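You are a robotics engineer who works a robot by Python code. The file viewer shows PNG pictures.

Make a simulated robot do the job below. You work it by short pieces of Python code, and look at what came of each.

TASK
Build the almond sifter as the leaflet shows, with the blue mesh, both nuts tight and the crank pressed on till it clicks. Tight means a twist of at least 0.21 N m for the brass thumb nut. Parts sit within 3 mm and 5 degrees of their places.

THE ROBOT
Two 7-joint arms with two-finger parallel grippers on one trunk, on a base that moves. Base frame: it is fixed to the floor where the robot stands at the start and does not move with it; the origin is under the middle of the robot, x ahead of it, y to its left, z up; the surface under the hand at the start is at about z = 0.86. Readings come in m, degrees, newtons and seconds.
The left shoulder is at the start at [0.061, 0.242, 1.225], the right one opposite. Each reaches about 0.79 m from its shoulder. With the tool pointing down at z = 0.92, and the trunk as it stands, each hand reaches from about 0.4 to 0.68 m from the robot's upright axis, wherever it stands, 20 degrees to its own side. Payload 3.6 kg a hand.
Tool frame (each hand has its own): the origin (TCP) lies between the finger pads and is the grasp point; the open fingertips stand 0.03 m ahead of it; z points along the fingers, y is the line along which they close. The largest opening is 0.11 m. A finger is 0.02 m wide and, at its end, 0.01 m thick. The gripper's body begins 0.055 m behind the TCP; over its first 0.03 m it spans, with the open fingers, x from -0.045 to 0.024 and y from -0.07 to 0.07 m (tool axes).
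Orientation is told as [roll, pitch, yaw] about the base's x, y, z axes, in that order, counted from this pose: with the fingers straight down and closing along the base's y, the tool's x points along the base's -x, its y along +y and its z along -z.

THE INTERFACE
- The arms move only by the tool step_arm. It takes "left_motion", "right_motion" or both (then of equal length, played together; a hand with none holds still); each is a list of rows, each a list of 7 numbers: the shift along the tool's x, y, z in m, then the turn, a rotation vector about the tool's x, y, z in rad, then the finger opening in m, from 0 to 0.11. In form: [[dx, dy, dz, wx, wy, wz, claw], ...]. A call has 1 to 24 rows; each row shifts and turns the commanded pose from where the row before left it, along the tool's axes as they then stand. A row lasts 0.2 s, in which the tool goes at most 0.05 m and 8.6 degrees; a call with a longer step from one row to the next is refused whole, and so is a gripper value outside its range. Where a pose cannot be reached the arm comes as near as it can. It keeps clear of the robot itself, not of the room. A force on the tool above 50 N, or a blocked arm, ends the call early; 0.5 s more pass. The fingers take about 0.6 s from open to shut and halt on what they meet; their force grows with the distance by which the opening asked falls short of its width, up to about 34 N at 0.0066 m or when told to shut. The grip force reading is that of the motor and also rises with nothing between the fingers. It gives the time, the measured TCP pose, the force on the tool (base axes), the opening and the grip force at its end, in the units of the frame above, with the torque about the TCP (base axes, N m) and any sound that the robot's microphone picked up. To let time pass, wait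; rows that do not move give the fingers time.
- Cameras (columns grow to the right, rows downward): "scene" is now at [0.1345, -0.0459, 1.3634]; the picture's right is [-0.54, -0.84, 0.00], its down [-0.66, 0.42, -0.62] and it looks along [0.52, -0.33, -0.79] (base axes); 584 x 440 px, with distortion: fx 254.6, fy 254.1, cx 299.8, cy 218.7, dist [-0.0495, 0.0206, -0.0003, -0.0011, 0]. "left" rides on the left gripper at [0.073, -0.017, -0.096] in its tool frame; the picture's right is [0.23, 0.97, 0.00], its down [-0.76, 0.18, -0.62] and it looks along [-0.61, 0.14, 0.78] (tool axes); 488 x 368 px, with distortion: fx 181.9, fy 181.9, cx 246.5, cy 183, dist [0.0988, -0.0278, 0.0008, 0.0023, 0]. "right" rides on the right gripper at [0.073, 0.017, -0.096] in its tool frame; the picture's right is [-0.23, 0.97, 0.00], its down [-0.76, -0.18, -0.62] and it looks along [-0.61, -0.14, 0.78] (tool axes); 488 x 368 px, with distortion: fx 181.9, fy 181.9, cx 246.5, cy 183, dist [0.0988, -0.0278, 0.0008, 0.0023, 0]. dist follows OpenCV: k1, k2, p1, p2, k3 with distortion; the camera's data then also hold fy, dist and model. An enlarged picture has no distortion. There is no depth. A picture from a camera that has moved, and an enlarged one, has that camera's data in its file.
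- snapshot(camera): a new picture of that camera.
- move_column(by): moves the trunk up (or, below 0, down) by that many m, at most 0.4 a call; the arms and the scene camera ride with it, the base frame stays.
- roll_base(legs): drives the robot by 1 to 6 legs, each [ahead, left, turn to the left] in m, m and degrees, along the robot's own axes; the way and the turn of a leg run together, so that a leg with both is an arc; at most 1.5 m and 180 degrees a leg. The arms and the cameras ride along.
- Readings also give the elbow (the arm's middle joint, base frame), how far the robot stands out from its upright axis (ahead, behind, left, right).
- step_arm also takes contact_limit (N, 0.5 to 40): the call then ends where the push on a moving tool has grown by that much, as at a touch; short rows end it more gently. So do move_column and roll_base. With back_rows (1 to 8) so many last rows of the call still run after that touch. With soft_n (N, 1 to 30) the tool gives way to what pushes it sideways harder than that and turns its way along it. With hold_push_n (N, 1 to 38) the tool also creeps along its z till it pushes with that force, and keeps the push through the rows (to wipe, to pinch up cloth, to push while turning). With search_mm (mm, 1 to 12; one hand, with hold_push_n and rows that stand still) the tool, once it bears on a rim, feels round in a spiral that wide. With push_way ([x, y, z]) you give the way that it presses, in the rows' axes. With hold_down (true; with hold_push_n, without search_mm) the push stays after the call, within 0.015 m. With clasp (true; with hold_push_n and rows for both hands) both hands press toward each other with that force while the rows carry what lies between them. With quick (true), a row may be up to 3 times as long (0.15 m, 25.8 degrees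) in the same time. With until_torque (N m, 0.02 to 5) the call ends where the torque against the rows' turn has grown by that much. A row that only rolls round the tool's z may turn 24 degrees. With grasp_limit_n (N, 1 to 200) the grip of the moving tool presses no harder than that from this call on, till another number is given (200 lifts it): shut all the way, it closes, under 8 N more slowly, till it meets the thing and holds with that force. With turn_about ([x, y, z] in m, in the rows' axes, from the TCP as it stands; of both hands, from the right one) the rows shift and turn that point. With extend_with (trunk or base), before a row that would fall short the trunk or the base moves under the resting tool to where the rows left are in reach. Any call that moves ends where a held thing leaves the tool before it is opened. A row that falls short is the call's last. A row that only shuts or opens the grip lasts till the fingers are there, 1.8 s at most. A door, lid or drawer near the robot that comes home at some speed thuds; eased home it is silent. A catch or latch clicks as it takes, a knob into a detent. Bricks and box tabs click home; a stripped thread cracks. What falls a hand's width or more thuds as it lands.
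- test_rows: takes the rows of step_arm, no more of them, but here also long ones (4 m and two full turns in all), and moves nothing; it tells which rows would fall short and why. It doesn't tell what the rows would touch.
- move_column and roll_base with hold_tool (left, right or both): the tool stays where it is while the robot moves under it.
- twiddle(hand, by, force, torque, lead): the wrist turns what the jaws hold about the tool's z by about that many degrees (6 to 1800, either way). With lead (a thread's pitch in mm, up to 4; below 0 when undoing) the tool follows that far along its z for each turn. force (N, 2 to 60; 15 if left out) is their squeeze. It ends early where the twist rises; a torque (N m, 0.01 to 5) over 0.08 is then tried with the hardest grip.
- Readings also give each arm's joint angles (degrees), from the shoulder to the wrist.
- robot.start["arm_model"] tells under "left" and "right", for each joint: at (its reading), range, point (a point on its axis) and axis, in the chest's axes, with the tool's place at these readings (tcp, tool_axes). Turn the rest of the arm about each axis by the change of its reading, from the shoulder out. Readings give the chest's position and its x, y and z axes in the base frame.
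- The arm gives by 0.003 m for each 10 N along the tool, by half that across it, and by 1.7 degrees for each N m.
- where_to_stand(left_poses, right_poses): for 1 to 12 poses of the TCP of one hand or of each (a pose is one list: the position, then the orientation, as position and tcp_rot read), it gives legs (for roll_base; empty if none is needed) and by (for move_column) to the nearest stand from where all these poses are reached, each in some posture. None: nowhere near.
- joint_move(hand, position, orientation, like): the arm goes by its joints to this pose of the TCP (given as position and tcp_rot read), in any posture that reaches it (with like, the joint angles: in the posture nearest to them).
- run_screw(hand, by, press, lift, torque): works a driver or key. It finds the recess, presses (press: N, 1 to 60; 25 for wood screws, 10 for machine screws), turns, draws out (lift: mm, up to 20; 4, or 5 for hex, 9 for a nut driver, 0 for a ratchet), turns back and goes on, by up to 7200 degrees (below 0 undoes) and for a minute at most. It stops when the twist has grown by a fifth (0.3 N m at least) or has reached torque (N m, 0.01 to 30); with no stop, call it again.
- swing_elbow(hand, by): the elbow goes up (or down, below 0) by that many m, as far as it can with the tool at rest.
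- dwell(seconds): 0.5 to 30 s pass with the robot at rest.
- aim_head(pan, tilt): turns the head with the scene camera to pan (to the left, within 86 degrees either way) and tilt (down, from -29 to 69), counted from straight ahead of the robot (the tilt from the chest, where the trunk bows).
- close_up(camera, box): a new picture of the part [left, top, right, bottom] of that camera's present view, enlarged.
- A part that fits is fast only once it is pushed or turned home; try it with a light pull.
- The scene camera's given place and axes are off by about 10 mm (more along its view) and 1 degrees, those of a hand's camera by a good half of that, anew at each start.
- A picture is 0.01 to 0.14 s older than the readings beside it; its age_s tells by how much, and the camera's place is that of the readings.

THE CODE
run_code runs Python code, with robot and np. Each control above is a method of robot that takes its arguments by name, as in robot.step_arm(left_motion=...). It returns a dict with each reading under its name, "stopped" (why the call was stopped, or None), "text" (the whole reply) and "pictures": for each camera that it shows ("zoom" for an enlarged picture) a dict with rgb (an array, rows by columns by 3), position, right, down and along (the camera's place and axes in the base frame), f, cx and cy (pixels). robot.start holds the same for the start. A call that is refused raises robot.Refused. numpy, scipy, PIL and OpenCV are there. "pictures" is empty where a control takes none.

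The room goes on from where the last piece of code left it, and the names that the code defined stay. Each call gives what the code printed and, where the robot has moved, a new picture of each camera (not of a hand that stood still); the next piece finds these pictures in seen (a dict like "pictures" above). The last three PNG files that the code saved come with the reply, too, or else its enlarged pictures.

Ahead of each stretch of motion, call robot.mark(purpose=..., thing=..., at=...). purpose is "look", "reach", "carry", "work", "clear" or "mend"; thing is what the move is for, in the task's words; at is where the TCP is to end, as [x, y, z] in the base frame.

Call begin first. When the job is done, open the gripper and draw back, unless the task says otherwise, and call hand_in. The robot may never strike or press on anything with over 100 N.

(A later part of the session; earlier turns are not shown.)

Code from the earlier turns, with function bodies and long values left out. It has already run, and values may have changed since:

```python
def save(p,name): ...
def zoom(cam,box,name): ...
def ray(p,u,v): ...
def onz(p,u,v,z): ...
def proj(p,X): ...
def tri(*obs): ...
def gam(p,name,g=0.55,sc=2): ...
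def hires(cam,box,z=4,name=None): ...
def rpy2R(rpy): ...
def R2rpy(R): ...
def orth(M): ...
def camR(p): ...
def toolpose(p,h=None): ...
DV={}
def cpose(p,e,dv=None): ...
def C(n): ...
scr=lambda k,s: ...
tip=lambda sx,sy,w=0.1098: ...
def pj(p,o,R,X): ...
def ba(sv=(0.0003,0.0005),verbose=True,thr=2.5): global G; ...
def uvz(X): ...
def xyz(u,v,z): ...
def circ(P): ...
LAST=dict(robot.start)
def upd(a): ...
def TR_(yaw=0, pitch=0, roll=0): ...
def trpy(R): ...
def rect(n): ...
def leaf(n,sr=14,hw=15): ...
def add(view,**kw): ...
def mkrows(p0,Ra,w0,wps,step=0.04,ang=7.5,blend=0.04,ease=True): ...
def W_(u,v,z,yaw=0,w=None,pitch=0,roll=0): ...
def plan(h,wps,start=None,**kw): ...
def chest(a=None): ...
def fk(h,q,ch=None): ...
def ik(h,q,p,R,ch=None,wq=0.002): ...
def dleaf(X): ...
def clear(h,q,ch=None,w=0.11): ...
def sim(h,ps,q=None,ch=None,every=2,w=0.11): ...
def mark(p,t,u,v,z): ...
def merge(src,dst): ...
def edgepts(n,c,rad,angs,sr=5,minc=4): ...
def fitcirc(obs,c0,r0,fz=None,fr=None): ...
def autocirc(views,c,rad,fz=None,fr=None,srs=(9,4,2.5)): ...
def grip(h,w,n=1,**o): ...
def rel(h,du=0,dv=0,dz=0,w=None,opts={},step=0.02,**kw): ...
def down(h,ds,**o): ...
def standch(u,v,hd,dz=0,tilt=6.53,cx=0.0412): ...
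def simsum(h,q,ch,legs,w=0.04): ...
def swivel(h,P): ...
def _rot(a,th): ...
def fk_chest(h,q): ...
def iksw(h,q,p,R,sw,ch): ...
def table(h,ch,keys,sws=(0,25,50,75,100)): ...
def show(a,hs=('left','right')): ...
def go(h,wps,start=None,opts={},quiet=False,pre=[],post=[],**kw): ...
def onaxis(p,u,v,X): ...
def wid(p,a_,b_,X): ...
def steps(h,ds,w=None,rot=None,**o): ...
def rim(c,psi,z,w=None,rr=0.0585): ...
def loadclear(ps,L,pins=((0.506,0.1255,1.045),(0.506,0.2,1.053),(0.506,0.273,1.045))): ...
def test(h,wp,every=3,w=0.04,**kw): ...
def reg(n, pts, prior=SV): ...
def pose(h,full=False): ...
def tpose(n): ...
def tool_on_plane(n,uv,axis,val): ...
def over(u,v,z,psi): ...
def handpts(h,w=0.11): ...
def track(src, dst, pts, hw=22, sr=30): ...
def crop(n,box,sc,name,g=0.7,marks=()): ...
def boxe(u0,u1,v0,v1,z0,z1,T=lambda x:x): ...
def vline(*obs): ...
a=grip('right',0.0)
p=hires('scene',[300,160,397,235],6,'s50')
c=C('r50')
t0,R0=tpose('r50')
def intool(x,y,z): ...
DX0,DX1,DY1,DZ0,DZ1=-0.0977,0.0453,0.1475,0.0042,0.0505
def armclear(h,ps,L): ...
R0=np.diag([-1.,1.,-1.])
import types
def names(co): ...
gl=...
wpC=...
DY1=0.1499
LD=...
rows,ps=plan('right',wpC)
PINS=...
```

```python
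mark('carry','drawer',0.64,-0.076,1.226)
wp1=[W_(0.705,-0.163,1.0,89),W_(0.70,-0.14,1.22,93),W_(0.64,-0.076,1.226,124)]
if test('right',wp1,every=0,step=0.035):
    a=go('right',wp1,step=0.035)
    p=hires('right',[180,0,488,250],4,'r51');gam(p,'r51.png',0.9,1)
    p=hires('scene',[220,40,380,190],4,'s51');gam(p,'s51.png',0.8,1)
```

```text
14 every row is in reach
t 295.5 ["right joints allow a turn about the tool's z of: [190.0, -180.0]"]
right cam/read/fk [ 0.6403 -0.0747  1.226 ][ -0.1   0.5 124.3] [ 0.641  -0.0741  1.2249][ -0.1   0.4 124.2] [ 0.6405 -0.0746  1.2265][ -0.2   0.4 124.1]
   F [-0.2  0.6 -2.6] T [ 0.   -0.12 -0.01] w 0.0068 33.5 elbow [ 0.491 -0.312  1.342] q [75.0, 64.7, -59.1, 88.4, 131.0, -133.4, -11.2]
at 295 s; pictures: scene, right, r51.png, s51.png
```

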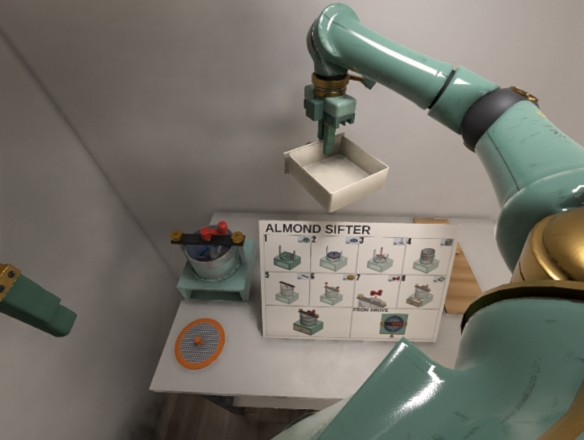

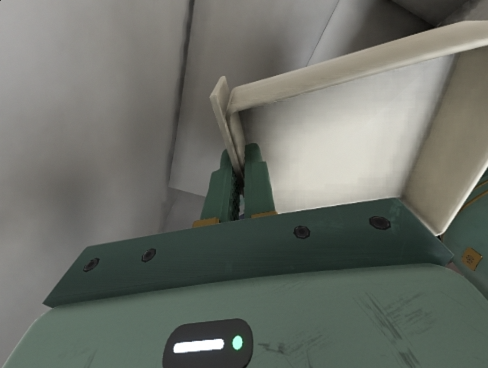

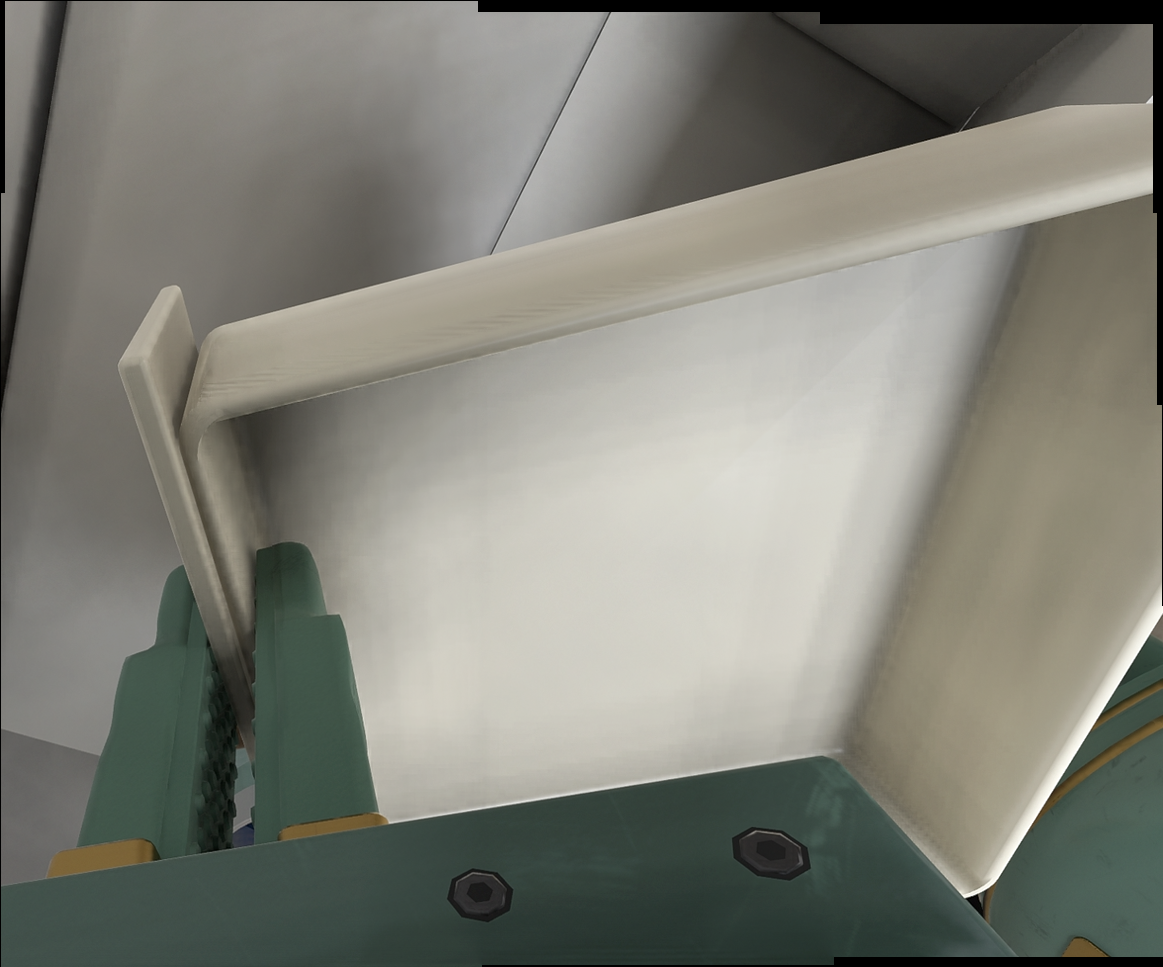

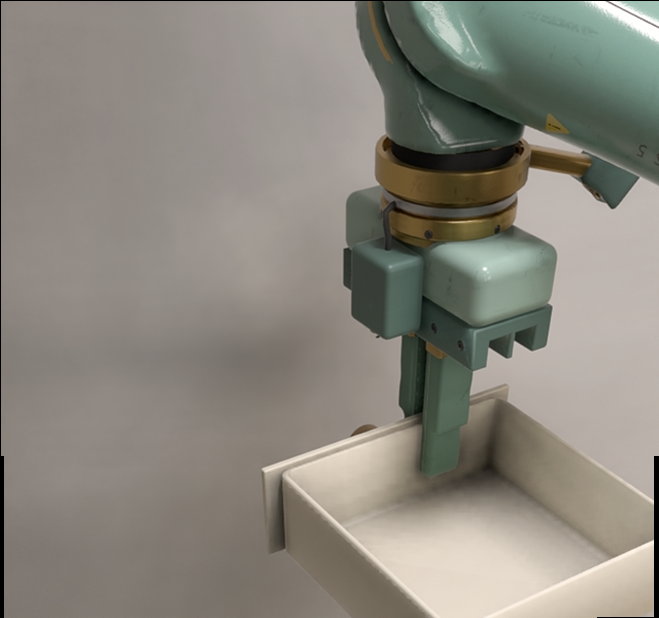

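```python
p=hires('scene',[275,125,395,220],6,'s52')
tt,RR=pose('right');Td=lambda x,y,z:tt+RR@np.array([x,y,z])
def dbox(T):
    cs=[(DX0,0),(DX1,0),(DX1,DY1),(DX0,DY1),(DX0,0)]
    return [np.array([T(x,y,z) for x,y in cs]) for z in (DZ0,DZ1)]+[np.array([T(x,y,DZ0),T(x,y,DZ1)]) for x,y in cs[:4]]
crop('s52',[0,0,p['rgb'].shape[1],p['rgb'].shape[0]],2,'a.png',0.9,dbox(Td))
p=hires('scene',[150,305,247,378],6,'sOr0')
mark('reach','orange mesh (spare, lies in the drawer\'s way)',0.3205,0.2147,0.94)
wpL=[W_(0.30,0.215,1.08,10,0.036),W_(0.3205,0.2147,0.94,10)]
if test('left',wpL,every=3):
    a=go('left',wpL)
    p=hires('left',[130,0,360,225],4,'l53');gam(p,'l53.png',0.8,1)
    p=hires('scene',[130,270,250,378],6,'s53');gam(p,'s53.png',0.8,1)
```

```text
0 [0.204 0.239 1.291] 0.0 [ 123.   28. -104.  115.  144.  -96.   79.] elb [-0.04  0.4   1.52] {'up': 0.617, 'fore': 0.442, 'wr': 0.385, 'hand': 0.335, 'wall': 0.52}
3 [0.253 0.227 1.184] 0.0 [ 108.   19. -108.  108.  126.  -88.   79.] elb [0.03 0.39 1.45] {'up': 0.59, 'fore': 0.333, 'wr': 0.284, 'hand': 0.246, 'wall': 0.471}
6 [0.298 0.216 1.076] 0.0 [  93.    9. -111.   93.  113.  -81.   73.] elb [0.07 0.37 1.37] {'up': 0.515, 'fore': 0.235, 'wr': 0.199, 'hand': 0.167, 'wall': 0.426}
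9 [0.318 0.215 0.96 ] 0.0 [  78.    2. -115.   74.  103.  -73.   64.] elb [0.09 0.33 1.29] {'up': 0.449, 'fore': 0.173, 'wr': 0.144, 'hand': 0.12, 'wall': 0.407}
10 [0.32  0.215 0.94 ] 0.0 [  75.    1. -115.   70.  101.  -72.   62.] elb [0.09 0.32 1.27] {'up': 0.437, 'fore': 0.165, 'wr': 0.137, 'hand': 0.114, 'wall': 0.404}
11 every row is in reach
t 298.2 ["left joints allow a turn about the tool's z of: [230.0, -120.0]"]
left cam/read/fk [0.32   0.2152 0.9391][-0.2  0.1 10.1] [0.3183 0.2147 0.9398][-0.2  0.  10.1] [0.319  0.2149 0.9405][-0.2  0.  10. ]
   F [-0.2  0.1  0.1] T [-0.02 -0.01 -0.01] w 0.0361 0.2 elbow [0.09  0.322 1.268] q [74.7, 1.6, -114.3, 70.5, 100.9, -72.3, 61.9]
at 298 s; pictures: scene, left, a.png, l53.png, s53.png
```

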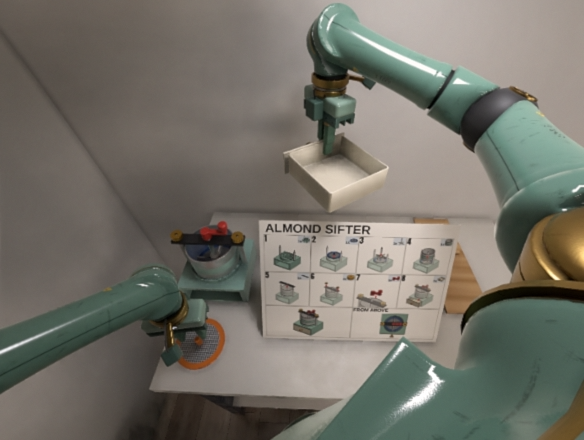

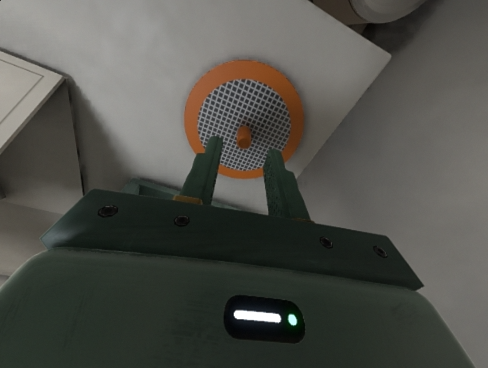

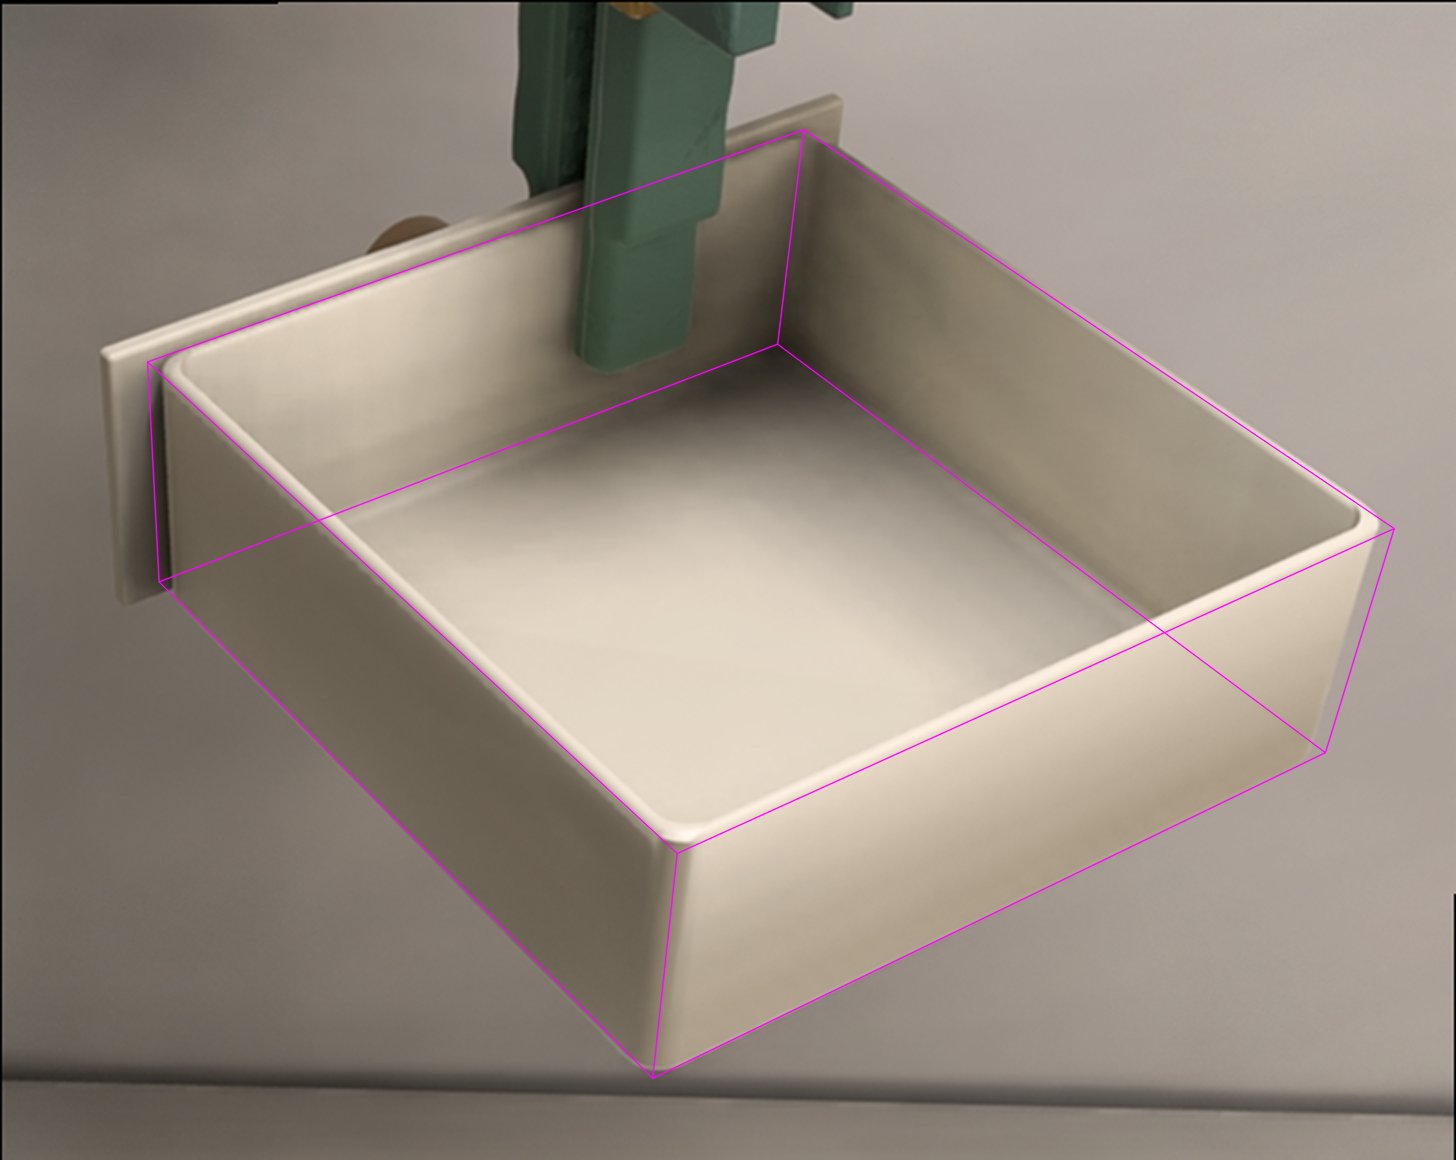

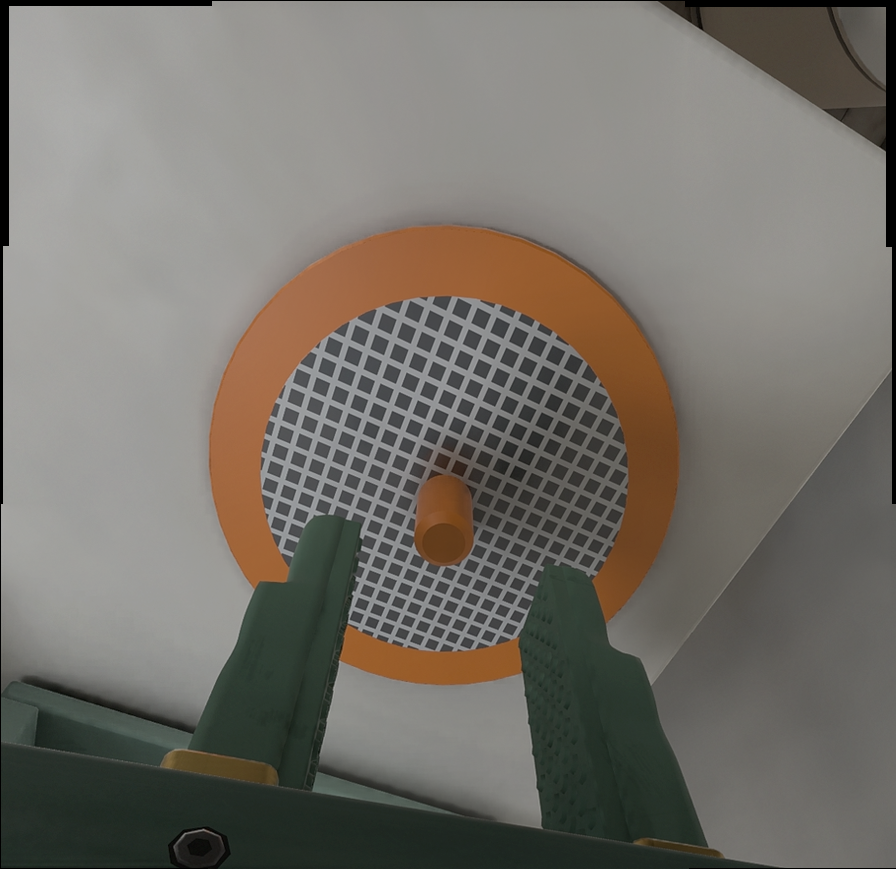

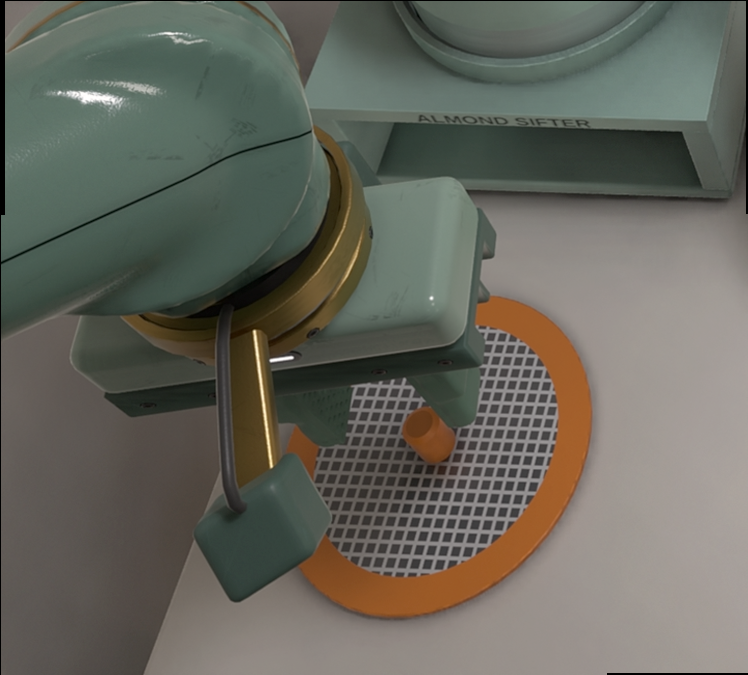

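```python
cl=C('l53');X,e=tri((cl,444,543),(C('s53'),421,423));print(uvz(X).round(4),e,uvz(onz(cl,444,543,0.8858)).round(4))
tl,Rl=tpose('l53');print('peg in tool',((onz(cl,444,543,0.8858)-tl)@Rl).round(4))
raw=seen['left'];oc=(np.array(raw['position'])-tl)@Rl;Rc=Rl.T@np.array([raw['right'],raw['down'],raw['along']]).T
def viewL(wp,pts):
    pp,RR,_=wp;o=pp+RR@oc;M=RR@Rc;q=dict(raw);q.update(position=o,right=M[:,0],down=M[:,1],along=M[:,2])
    out=[]
    for P_ in pts:
        P_=xyz(*P_);d=(P_-o)@RR;k=(0.033-oc[2])/d[2];r=np.linalg.norm((oc+k*d)[:2])
        out.append((proj(q,P_)[0].round(0).tolist(),round(float(r),3)))
    return out
for cand in [(0.24,0.45,1.17,10),(0.28,0.46,1.08,10),(0.30,0.45,1.05,10),(0.32,0.45,1.05,0),(0.32,0.45,1.05,-15),(0.34,0.45,1.03,10)]:
    print(cand,viewL(W_(*cand),[(0.426,0.2725,0.9245),(0.426,0.2725,0.871),(0.426,0.1275,0.9245),(0.27,0.27,0.9)]))
```

```text
[0.3207 0.2152 0.8865] [0.2, 0.2] [0.3212 0.2154 0.8858]
peg in tool [-0.0013  0.0002  0.0533]
(0.24, 0.45, 1.17, 10) [([129.0, 145.0], 0.09), ([141.0, 134.0], 0.079), ([35.0, 114.0], 0.143), ([135.0, 55.0], 0.089)]
(0.28, 0.46, 1.08, 10) [([90.0, 148.0], 0.118), ([112.0, 133.0], 0.099), ([-41.0, 108.0], 0.189), ([88.0, 16.0], 0.112)]
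(0.3, 0.45, 1.05, 10) [([83.0, 149.0], 0.124), ([107.0, 133.0], 0.101), ([-63.0, 104.0], 0.205), ([77.0, -7.0], 0.119)]
(0.32, 0.45, 1.05, 0) [([102.0, 161.0], 0.115), ([123.0, 143.0], 0.093), ([-31.0, 137.0], 0.197), ([71.0, 6.0], 0.119)]
(0.32, 0.45, 1.05, -15) [([134.0, 188.0], 0.107), ([149.0, 169.0], 0.083), ([34.0, 191.0], 0.189), ([80.0, 64.0], 0.112)]
(0.34, 0.45, 1.03, 10) [([65.0, 128.0], 0.128), ([97.0, 112.0], 0.105), ([-78.0, 80.0], 0.219), ([58.0, -75.0], 0.135)]
at 298 s; pictures: none, as the robot has not moved
```

```python
mark('reach','orange mesh (spare, lies in the drawer\'s way)',0.321,0.2153,0.897)
a=go('left',[W_(0.3208,0.2152,0.897,10)],step=0.016,opts=dict(contact_limit=4))
if not a['stopped']:
    a=grip('left',0.0);show(a,('left',))
    OR_t,OR_R=pose('left')
    wpA=[W_(0.318,0.22,0.98,10),W_(0.30,0.45,1.09,-12)]
    okA=test('left',wpA,every=2,w=0.02)
    p=hires('left',[130,0,360,225],4,'l54');gam(p,'l54.png',0.8,1)
```

```text
t 300.3 ["left joints allow a turn about the tool's z of: [220.0, -120.0]"]
left cam/read/fk [0.3209 0.2152 0.8957][ 0.3  0.1 10.1] [0.3218 0.2144 0.8972][ 0.2 -0.1 10. ] [0.3217 0.2161 0.8976][ 0.3 -0.  10.1]
   F [-0.3 -0.8 -1.2] T [0.01 0.   0.  ] w 0.0361 0.2 elbow [0.093 0.3   1.243] q [68.6, -1.6, -114.6, 60.7, 97.9, -69.3, 56.7]
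t 301.9 ["left joints allow a turn about the tool's z of: [220.0, -120.0]"]
left cam/read/fk [0.3218 0.2147 0.8969][ 0.3  0.2 10. ] [0.3209 0.2141 0.8973][ 0.2 -0.1 10. ] [0.3217 0.2154 0.8981][ 0.3 -0.  10.1]
   F [0.3 0.8 1.6] T [ 0.03 -0.03  0.  ] w 0.0128 19.7 elbow [0.091 0.302 1.242] q [68.6, -1.6, -114.5, 60.8, 97.9, -69.4, 56.8]
0 [0.321 0.216 0.916] 0.0 [  71.   -0. -114.   65.   99.  -71.   59.] elb [0.09 0.31 1.25] {'up': 0.424, 'fore': 0.157, 'wr': 0.131, 'hand': 0.109, 'wall': 0.404}
2 [0.317 0.234 0.982] 0.0 [  80.    6. -113.   77.  104.  -76.   62.] elb [0.08 0.35 1.3 ] {'up': 0.468, 'fore': 0.195, 'wr': 0.167, 'hand': 0.142, 'wall': 0.408}
4 [0.312 0.298 1.017] 0.0 [  83.   13. -109.   77.  109.  -80.   48.] elb [0.06 0.38 1.32] {'up': 0.511, 'fore': 0.257, 'wr': 0.231, 'hand': 0.208, 'wall': 0.413}
6 [0.307 0.365 1.05 ] 0.0 [  85.   18. -106.   73.  114.  -84.   33.] elb [0.03 0.39 1.33] {'up': 0.544, 'fore': 0.324, 'wr': 0.3, 'hand': 0.277, 'wall': 0.418}
8 [0.301 0.433 1.082] 0.0 [  87.   21. -102.   64.  119.  -90.   16.] elb [0.02 0.4  1.34] {'up': 0.56, 'fore': 0.393, 'wr': 0.369, 'hand': 0.348, 'wall': 0.423}
9 [0.3  0.45 1.09] 0.0 [  87.   21. -101.   61.  120.  -91.   12.] elb [0.02 0.4  1.35] {'up': 0.561, 'fore': 0.41, 'wr': 0.386, 'hand': 0.366, 'wall': 0.424}
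10 every row is in reach
at 302 s; pictures: scene, left, l54.png
```

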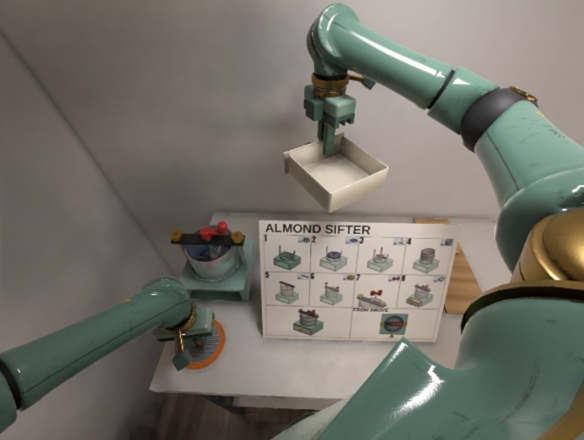

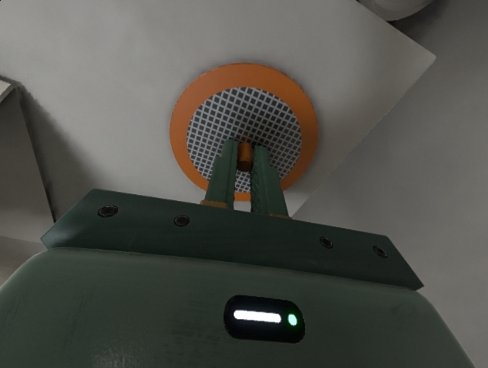

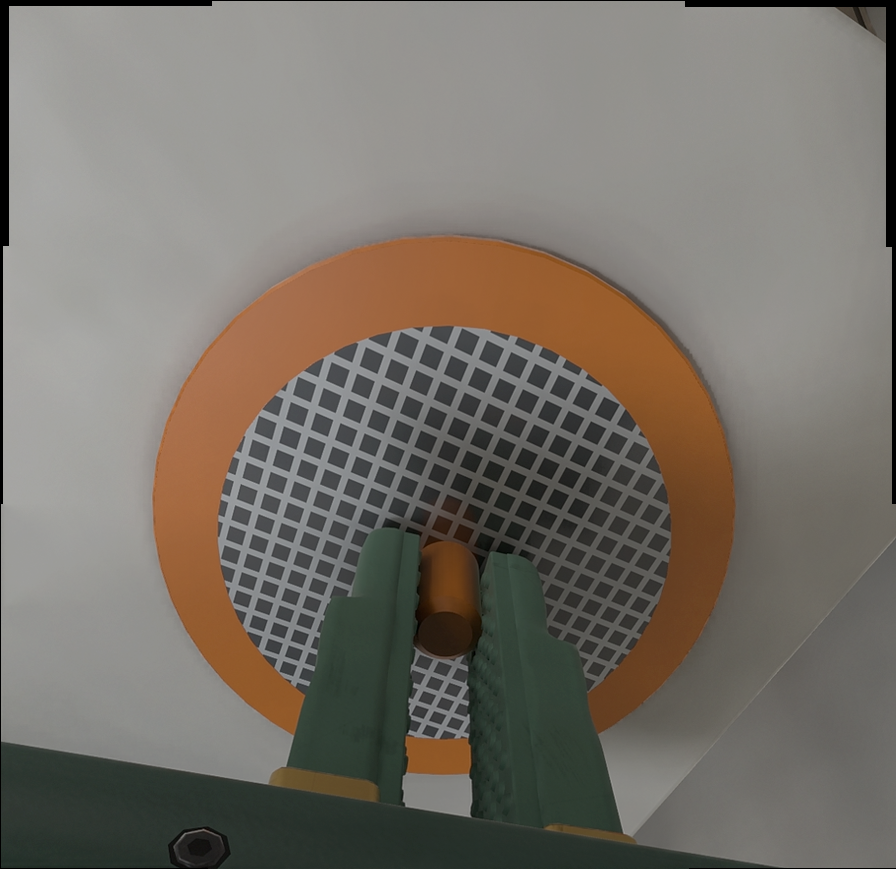

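```python
mark('carry','orange mesh (held aside while the drawer goes in)',0.30,0.45,1.09)
a=go('left',wpA,step=0.032)
p=hires('left',[20,60,200,260],6,'l55');gam(p,'l55.png',0.7,1)
p=hires('scene',[165,250,262,323],6,'s55');gam(p,'s55.png',0.7,2)
```

```text
t 304.9 ["left joints allow a turn about the tool's z of: [190.0, -180.0]"]
left cam/read/fk [0.3002 0.4503 1.0898][ -0.1   0.1 -12.2] [0.3005 0.4501 1.0909][ -0.1   0.  -12.2] [0.3004 0.4512 1.0903][ -0.1  -0.  -12.2]
   F [ 0.7 -0.2 -0.6] T [ 0.02 -0.   -0.01] w 0.0128 20.2 elbow [0.023 0.402 1.344] q [86.9, 21.3, -100.8, 60.3, 119.6, -91.7, 11.2]
at 305 s; pictures: scene, left, l55.png, s55.png
```

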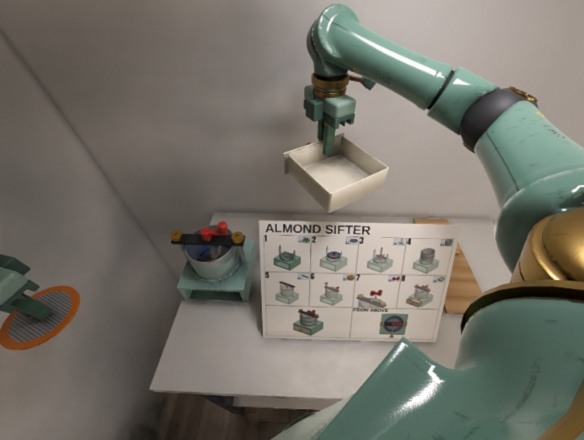

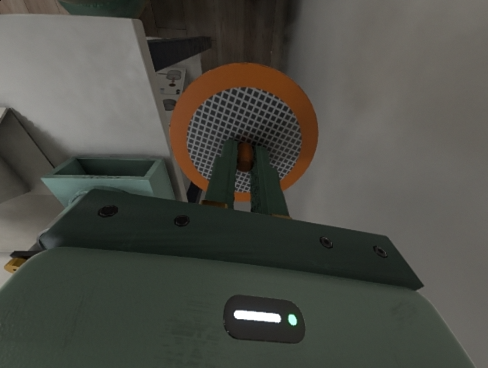

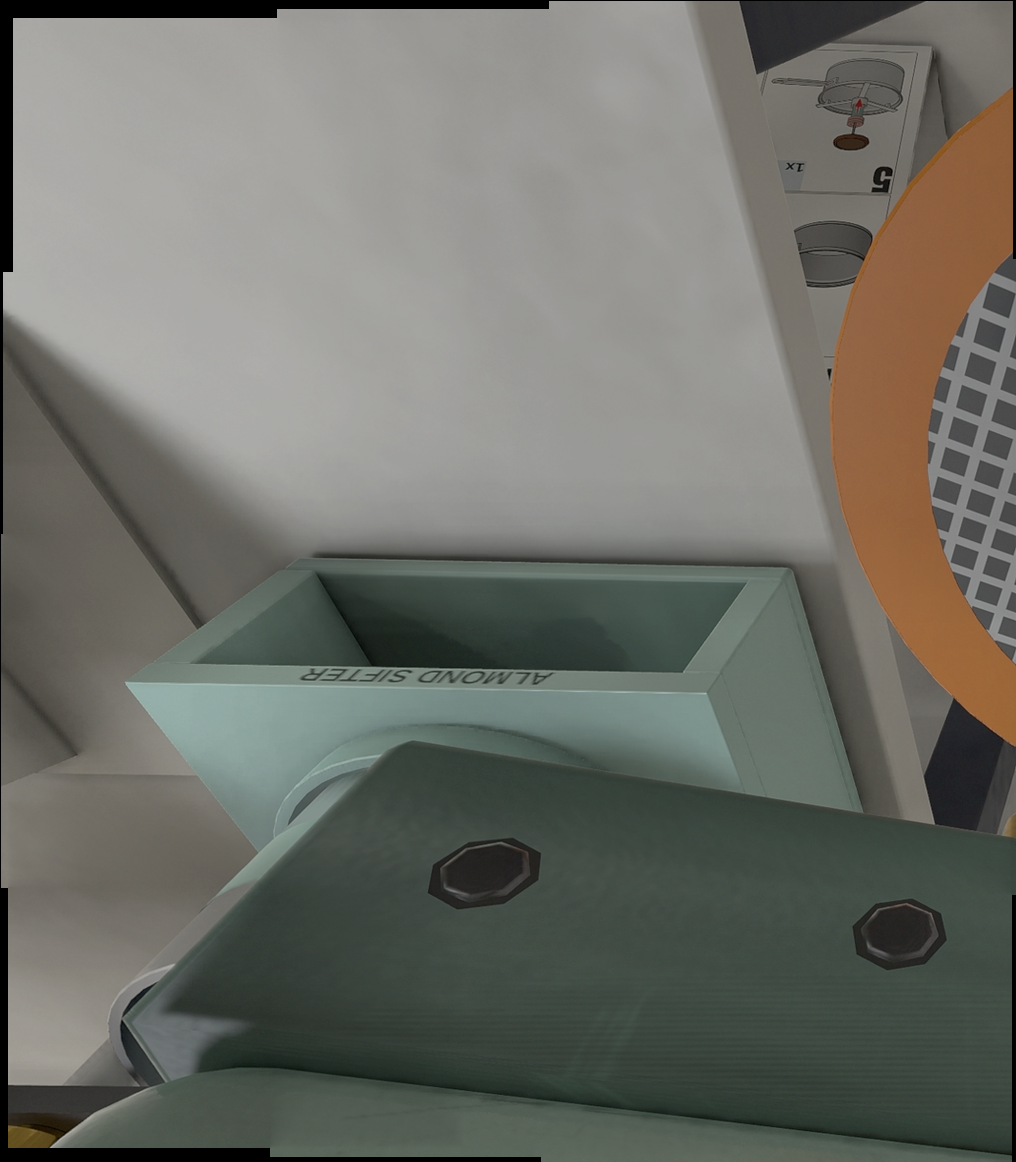

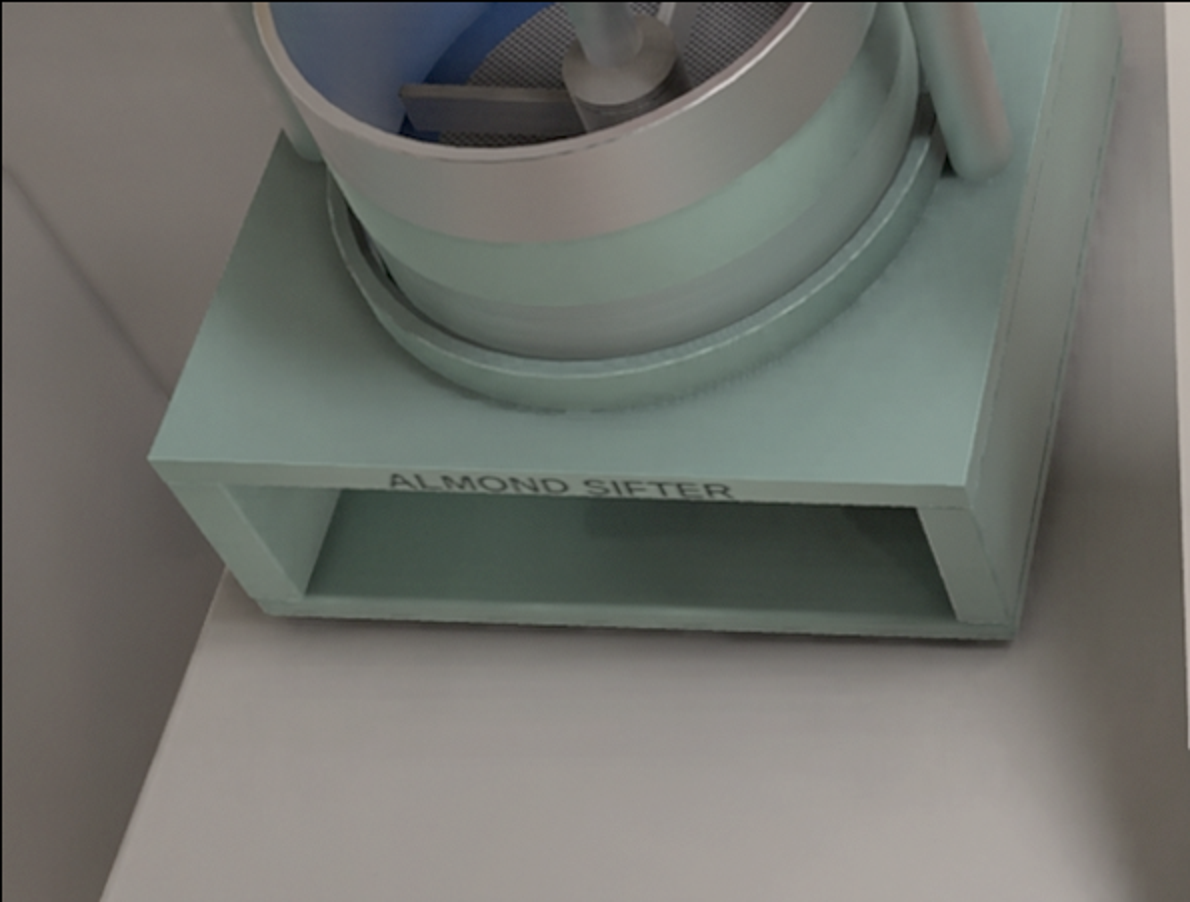

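```python
h2=lambda x,y:((x+0.5)/2-0.5,(y+0.5)/2-0.5)
Lp=dict(hTFR=(125,683),hTFL=(708,693),oTR=(193,662),oTL=(683,672),oBL=(749,580),oBR=(316,571))
Sp=dict(hTFR=h2(967,486),hTFL=h2(149,458),oTR=h2(917,507),oTL=h2(220,484),oBL=h2(306,596),oBR=h2(956,619))
for k in Lp:
    X,e=tri((C('l55'),*Lp[k]),(C('s55'),*Sp[k]));print(k,uvz(X).round(4),e)
reg('l55',{k:Lp[k] for k in ('hTFR','hTFL')});reg('s55',{k:Sp[k] for k in ('hTFR','hTFL')})
def onu(p,x,y,u):
    o,d=ray(p,x,y);o=uvz(o);d=uvz(d);return o+d*(u-o[0])/d[0]
for k in Lp:
    X,e=tri((C('l55'),*Lp[k]),(C('s55'),*Sp[k]));print(k,uvz(X).round(4),e,onu(C('l55'),*Lp[k],0.426).round(4),onu(C('s55'),*Sp[k],0.426).round(4))
wp2=[W_(0.55,0.02,1.235,170),W_(0.33,0.17,1.215,250),W_(0.262,0.226,1.08,270),W_(0.262,0.226,0.927,270)]
ok=test('right',wp2,every=2,w=0.01);rows,ps=plan('right',wp2)
loadclear(ps,LD,pins=PINS);armclear('right',ps,LD)
tl,Rl=pose('left');HL=np.vstack([tl+handpts('left',0.02)@Rl.T,tl+np.array([(0.06*np.cos(k),0.06*np.sin(k),0.033) for k in np.linspace(0,6.28,16)])@Rl.T])
print('hand to left hand',min(np.linalg.norm((p_+np.vstack([handpts('right',0.01),LD])@R_.T)[:,None]-HL[None],axis=2).min() for p_,R_ in ps))
```

```text
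hTFR [0.4259 0.1154 0.9333] [0.5, 0.5]
hTFL [0.4263 0.2855 0.9339] [0.7, 0.7]
oTR [0.4257 0.1275 0.9232] [0.8, 0.8]
oTL [0.426 0.274 0.924] [0.7, 0.7]
oBL [0.4266 0.2737 0.8703] [0.9, 0.9]
oBR [0.4257 0.1283 0.8705] [0.9, 0.9]
l55 [ 0.58 -1.49  0.14] [ 0.01 -0.08 -0.02] [ 1.3 -1.  -2.1  1.5]
s55 [ 0.04  0.06 -0.21] [-0.    0.01 -0.02] [-0.8  0.2  0.7 -0.1]
hTFR [0.4259 0.1152 0.9341] [0.1, 0.1] [0.426  0.1151 0.9341] [0.426  0.1153 0.9337]
hTFL [0.4261 0.2849 0.935 ] [0.2, 0.2] [0.426  0.2849 0.935 ] [0.426  0.2846 0.9356]
oTR [0.4257 0.1273 0.924 ] [0.2, 0.2] [0.426  0.1265 0.9233] [0.426  0.1274 0.9238]
oTL [0.4259 0.2734 0.9251] [0.1, 0.1] [0.426  0.2733 0.9248] [0.426  0.2735 0.9251]
oBL [0.4266 0.2731 0.8715] [0.3, 0.3] [0.426  0.2733 0.8718] [0.426  0.2722 0.8735]
oBR [0.4258 0.128  0.8714] [0.3, 0.3] [0.426  0.1272 0.8705] [0.426  0.128  0.8716]
0 [ 0.633 -0.066  1.226] 0.0 [  75.   64.  -59.   90.  132. -134.  -13.] elb [ 0.49 -0.31  1.34] {'up': 0.166, 'fore': 0.173, 'wr': 0.208, 'hand': 0.145, 'wall': 0.08}
2 [ 0.604 -0.036  1.229] 0.0 [  75.   61.  -59.   94.  134. -136.  -19.] elb [ 0.5  -0.29  1.34] {'up': 0.162, 'fore': 0.169, 'wr': 0.195, 'hand': 0.124, 'wall': 0.09}
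4 [ 0.575 -0.006  1.232] 0.0 [  75.   57.  -59.   98.  136. -138.  -24.] elb [ 0.5  -0.27  1.34] {'up': 0.159, 'fore': 0.166, 'wr': 0.186, 'hand': 0.106, 'wall': 0.105}
6 [0.544 0.024 1.234] 0.0 [  76.   53.  -59.  101.  138. -141.  -30.] elb [ 0.5  -0.25  1.33] {'up': 0.154, 'fore': 0.161, 'wr': 0.178, 'hand': 0.092, 'wall': 0.13}
8 [0.504 0.052 1.231] 0.0 [  75.   48.  -59.  105.  139. -143.  -35.] elb [ 0.5  -0.22  1.32] {'up': 0.147, 'fore': 0.154, 'wr': 0.168, 'hand': 0.078, 'wall': 0.165}
10 [0.463 0.079 1.227] 0.0 [  75.   42.  -60.  107.  140. -145.  -40.] elb [ 0.5  -0.19  1.32] {'up': 0.139, 'fore': 0.146, 'wr': 0.166, 'hand': 0.075, 'wall': 0.203}
12 [0.422 0.107 1.223] 0.0 [  74.   35.  -61.  108.  141. -147.  -46.] elb [ 0.49 -0.15  1.31] {'up': 0.13, 'fore': 0.137, 'wr': 0.175, 'hand': 0.093, 'wall': 0.248}
14 [0.382 0.135 1.22 ] 0.0 [  74.   27.  -61.  108.  142. -150.  -52.] elb [ 0.48 -0.11  1.3 ] {'up': 0.122, 'fore': 0.129, 'wr': 0.194, 'hand': 0.13, 'wall': 0.3}
16 [0.341 0.163 1.214] 0.0 [  72.   19.  -62.  106.  142. -154.  -59.] elb [ 0.46 -0.08  1.29] {'up': 0.113, 'fore': 0.12, 'wr': 0.219, 'hand': 0.17, 'wall': 0.358}
18 [0.306 0.19  1.167] 0.0 [  63.   10.  -60.  102.  134. -159.  -66.] elb [ 0.42 -0.05  1.24] {'up': 0.08, 'fore': 0.087, 'wr': 0.221, 'hand': 0.189, 'wall': 0.409}
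20 [0.273 0.217 1.1  ] 0.0 [  49.   -0.  -56.   95.  116. -163.  -82.] elb [ 0.35 -0.04  1.17] {'up': 0.09, 'fore': 0.097, 'wr': 0.227, 'hand': 0.2, 'wall': 0.445}
22 [0.262 0.226 1.026] 0.0 [  36.   -5.  -51.   87.   84. -146. -112.] elb [ 0.3  -0.05  1.13] {'up': 0.117, 'fore': 0.124, 'wr': 0.21, 'hand': 0.187, 'wall': 0.457}
24 [0.262 0.226 0.947] 0.0 [  35.   -4.  -56.   76.   67. -121. -130.] elb [ 0.3  -0.06  1.12] {'up': 0.113, 'fore': 0.12, 'wr': 0.181, 'hand': 0.163, 'wall': 0.457}
25 [0.262 0.226 0.927] 0.0 [  34.   -4.  -58.   73.   63. -115. -133.] elb [ 0.29 -0.06  1.12] {'up': 0.114, 'fore': 0.121, 'wr': 0.174, 'hand': 0.158, 'wall': 0.457}
26 every row is in reach
load: leaflet, wall, pins [0.0429 0.1088 0.0336] [19  0 21]
load to arm 0.049 15
hand to left hand 0.06213380449268381
at 305 s; pictures: scene
```

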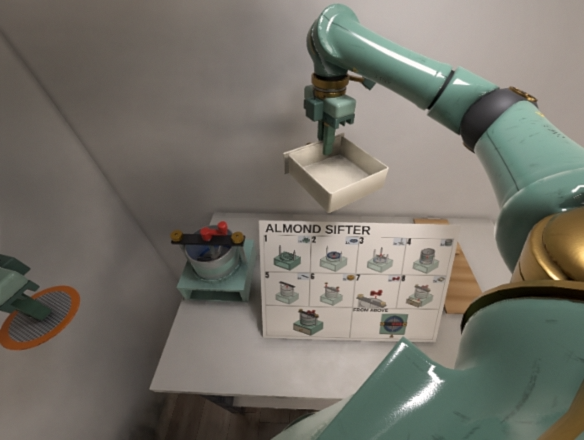

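```python
mark('carry','drawer',0.266,0.2263,0.926)
wp2=[W_(0.55,0.02,1.235,170),W_(0.33,0.172,1.215,250),W_(0.258,0.226,1.085,270),W_(0.258,0.226,1.015,270)]
rows,ps=plan('right',wp2);loadclear(ps,LD,pins=PINS)
if len(rows)<=24 and test('right',wp2,every=0):
    a=go('right',wp2)
    print(clear('right',a['right_joint angles'],w=0.01))
else: print(len(rows))
```

```text
load: leaflet, wall, pins [0.045  0.1087 0.0374] [15  0 21]
24 every row is in reach
t 310.0 ["right joints allow a turn about the tool's z of: [280.0, -60.0]"]
right cam/read/fk [0.2567 0.2256 1.0156][ -0.3   0.  -89.8] [0.2569 0.2249 1.0177][ -0.4  -0.2 -89.9] [0.2573 0.2253 1.0175][ -0.5  -0.1 -89.8]
   F [-0.5 -1.  -1. ] T [ 0.07  0.12 -0.01] w 0.0068 34.2 elbow [ 0.339 -0.051  1.156] q [45.4, 0.6, -64.1, 85.9, 88.0, -130.8, -112.0]
{'up': np.float64(0.09088485577753136), 'fore': np.float64(0.09788485577753135), 'wr': np.float64(0.20915672997535817), 'hand': np.float64(0.1865990139898427), 'wall': np.float64(0.4607767099531146)}
at 310 s; pictures: scene, right
```

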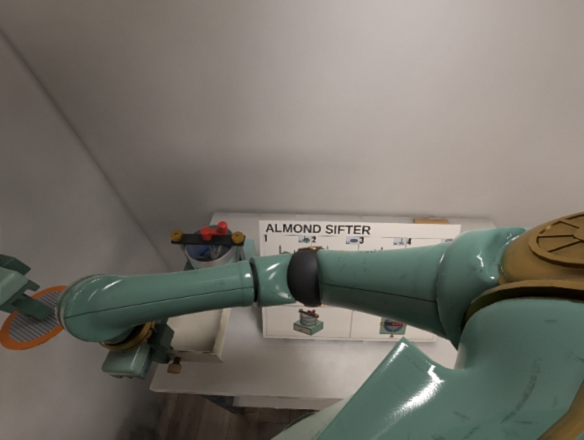

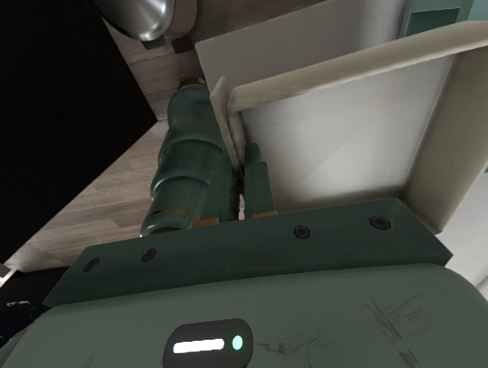

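```python
wp3=[W_(0.259,0.2263,0.96,270,None,-0.1,0.15),W_(0.266,0.2263,0.9255,270,None,-0.1,0.15)]
ok=test('right',wp3+[W_(0.385,0.2263,0.923,270,None,-0.1,0.15)],every=1,w=0.01,step=0.025,blend=0.005)
if ok:
    a=go('right',wp3,step=0.022,blend=0.02)
    p=hires('left',[20,60,200,215],6,'l56');DV['l56']=DV['l55']
    tt,RR=pose('right');Td=lambda x,y,z:tt+RR@np.array([x,y,z])
    crop('l56',[0,0,p['rgb'].shape[1],p['rgb'].shape[0]],1,'l56.png',0.8,dbox(Td))
    p=hires('right',[330,0,488,260],4,'r56');gam(p,'r56.png',0.8,1)
    p=hires('scene',[130,250,270,380],5,'s56');gam(p,'s56.png',0.8,1)
```

```text
0 [0.257 0.225 1.005] 0.0 [  44.    0.  -64.   84.   85. -128. -115.] elb [ 0.34 -0.05  1.16] {'up': 0.092, 'fore': 0.099, 'wr': 0.205, 'hand': 0.183, 'wall': 0.461}
1 [0.258 0.226 0.982] 0.0 [  43.    0.  -65.   81.   80. -123. -119.] elb [ 0.33 -0.05  1.15] {'up': 0.094, 'fore': 0.101, 'wr': 0.196, 'hand': 0.175, 'wall': 0.461}
2 [0.259 0.226 0.958] 0.0 [  42.   -0.  -66.   78.   75. -117. -124.] elb [ 0.33 -0.05  1.15] {'up': 0.096, 'fore': 0.103, 'wr': 0.187, 'hand': 0.168, 'wall': 0.46}
3 [0.264 0.226 0.935] 0.0 [  41.   -0.  -67.   74.   72. -112. -128.] elb [ 0.32 -0.06  1.14] {'up': 0.098, 'fore': 0.105, 'wr': 0.176, 'hand': 0.16, 'wall': 0.455}
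4 [0.279 0.226 0.925] 0.0 [  41.    0.  -66.   71.   70. -108. -132.] elb [ 0.33 -0.06  1.14] {'up': 0.095, 'fore': 0.102, 'wr': 0.164, 'hand': 0.152, 'wall': 0.44}
5 [0.303 0.226 0.925] 0.0 [  42.    1.  -65.   69.   71. -107. -136.] elb [ 0.34 -0.06  1.15] {'up': 0.09, 'fore': 0.097, 'wr': 0.151, 'hand': 0.14, 'wall': 0.416}
6 [0.326 0.226 0.924] 0.0 [  44.    3.  -64.   67.   71. -105. -140.] elb [ 0.34 -0.06  1.15] {'up': 0.085, 'fore': 0.091, 'wr': 0.14, 'hand': 0.13, 'wall': 0.393}
7 [0.35  0.226 0.924] 0.0 [  45.    3.  -63.   64.   71. -104. -143.] elb [ 0.35 -0.06  1.16] {'up': 0.081, 'fore': 0.08, 'wr': 0.13, 'hand': 0.122, 'wall': 0.369}
8 [0.373 0.226 0.923] 0.0 [  46.    4.  -62.   61.   72. -102. -148.] elb [ 0.36 -0.06  1.16] {'up': 0.079, 'fore': 0.069, 'wr': 0.123, 'hand': 0.118, 'wall': 0.346}
9 [0.385 0.226 0.923] 0.0 [  47.    4.  -62.   59.   72. -101. -150.] elb [ 0.36 -0.06  1.17] {'up': 0.078, 'fore': 0.063, 'wr': 0.12, 'hand': 0.117, 'wall': 0.334}
10 every row is in reach
t 311.7 ["right joints allow a turn about the tool's z of: [130.0, -40.0]"]
right cam/read/fk [0.267  0.2262 0.9242][  0.4   0.  -90.2] [0.2686 0.2269 0.924 ][  0.4  -0.1 -90.1] [0.268  0.2269 0.9259][  0.3  -0.  -90.2]
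   F [ 0.4 -0.7 -1.9] T [ 0.02  0.08 -0.01] w 0.0068 33.6 elbow [ 0.32  -0.055  1.14 ] q [40.6, -0.7, -66.8, 71.5, 69.8, -109.2, -130.5]
at 312 s; pictures: scene, right, l56.png, r56.png, s56.png
```

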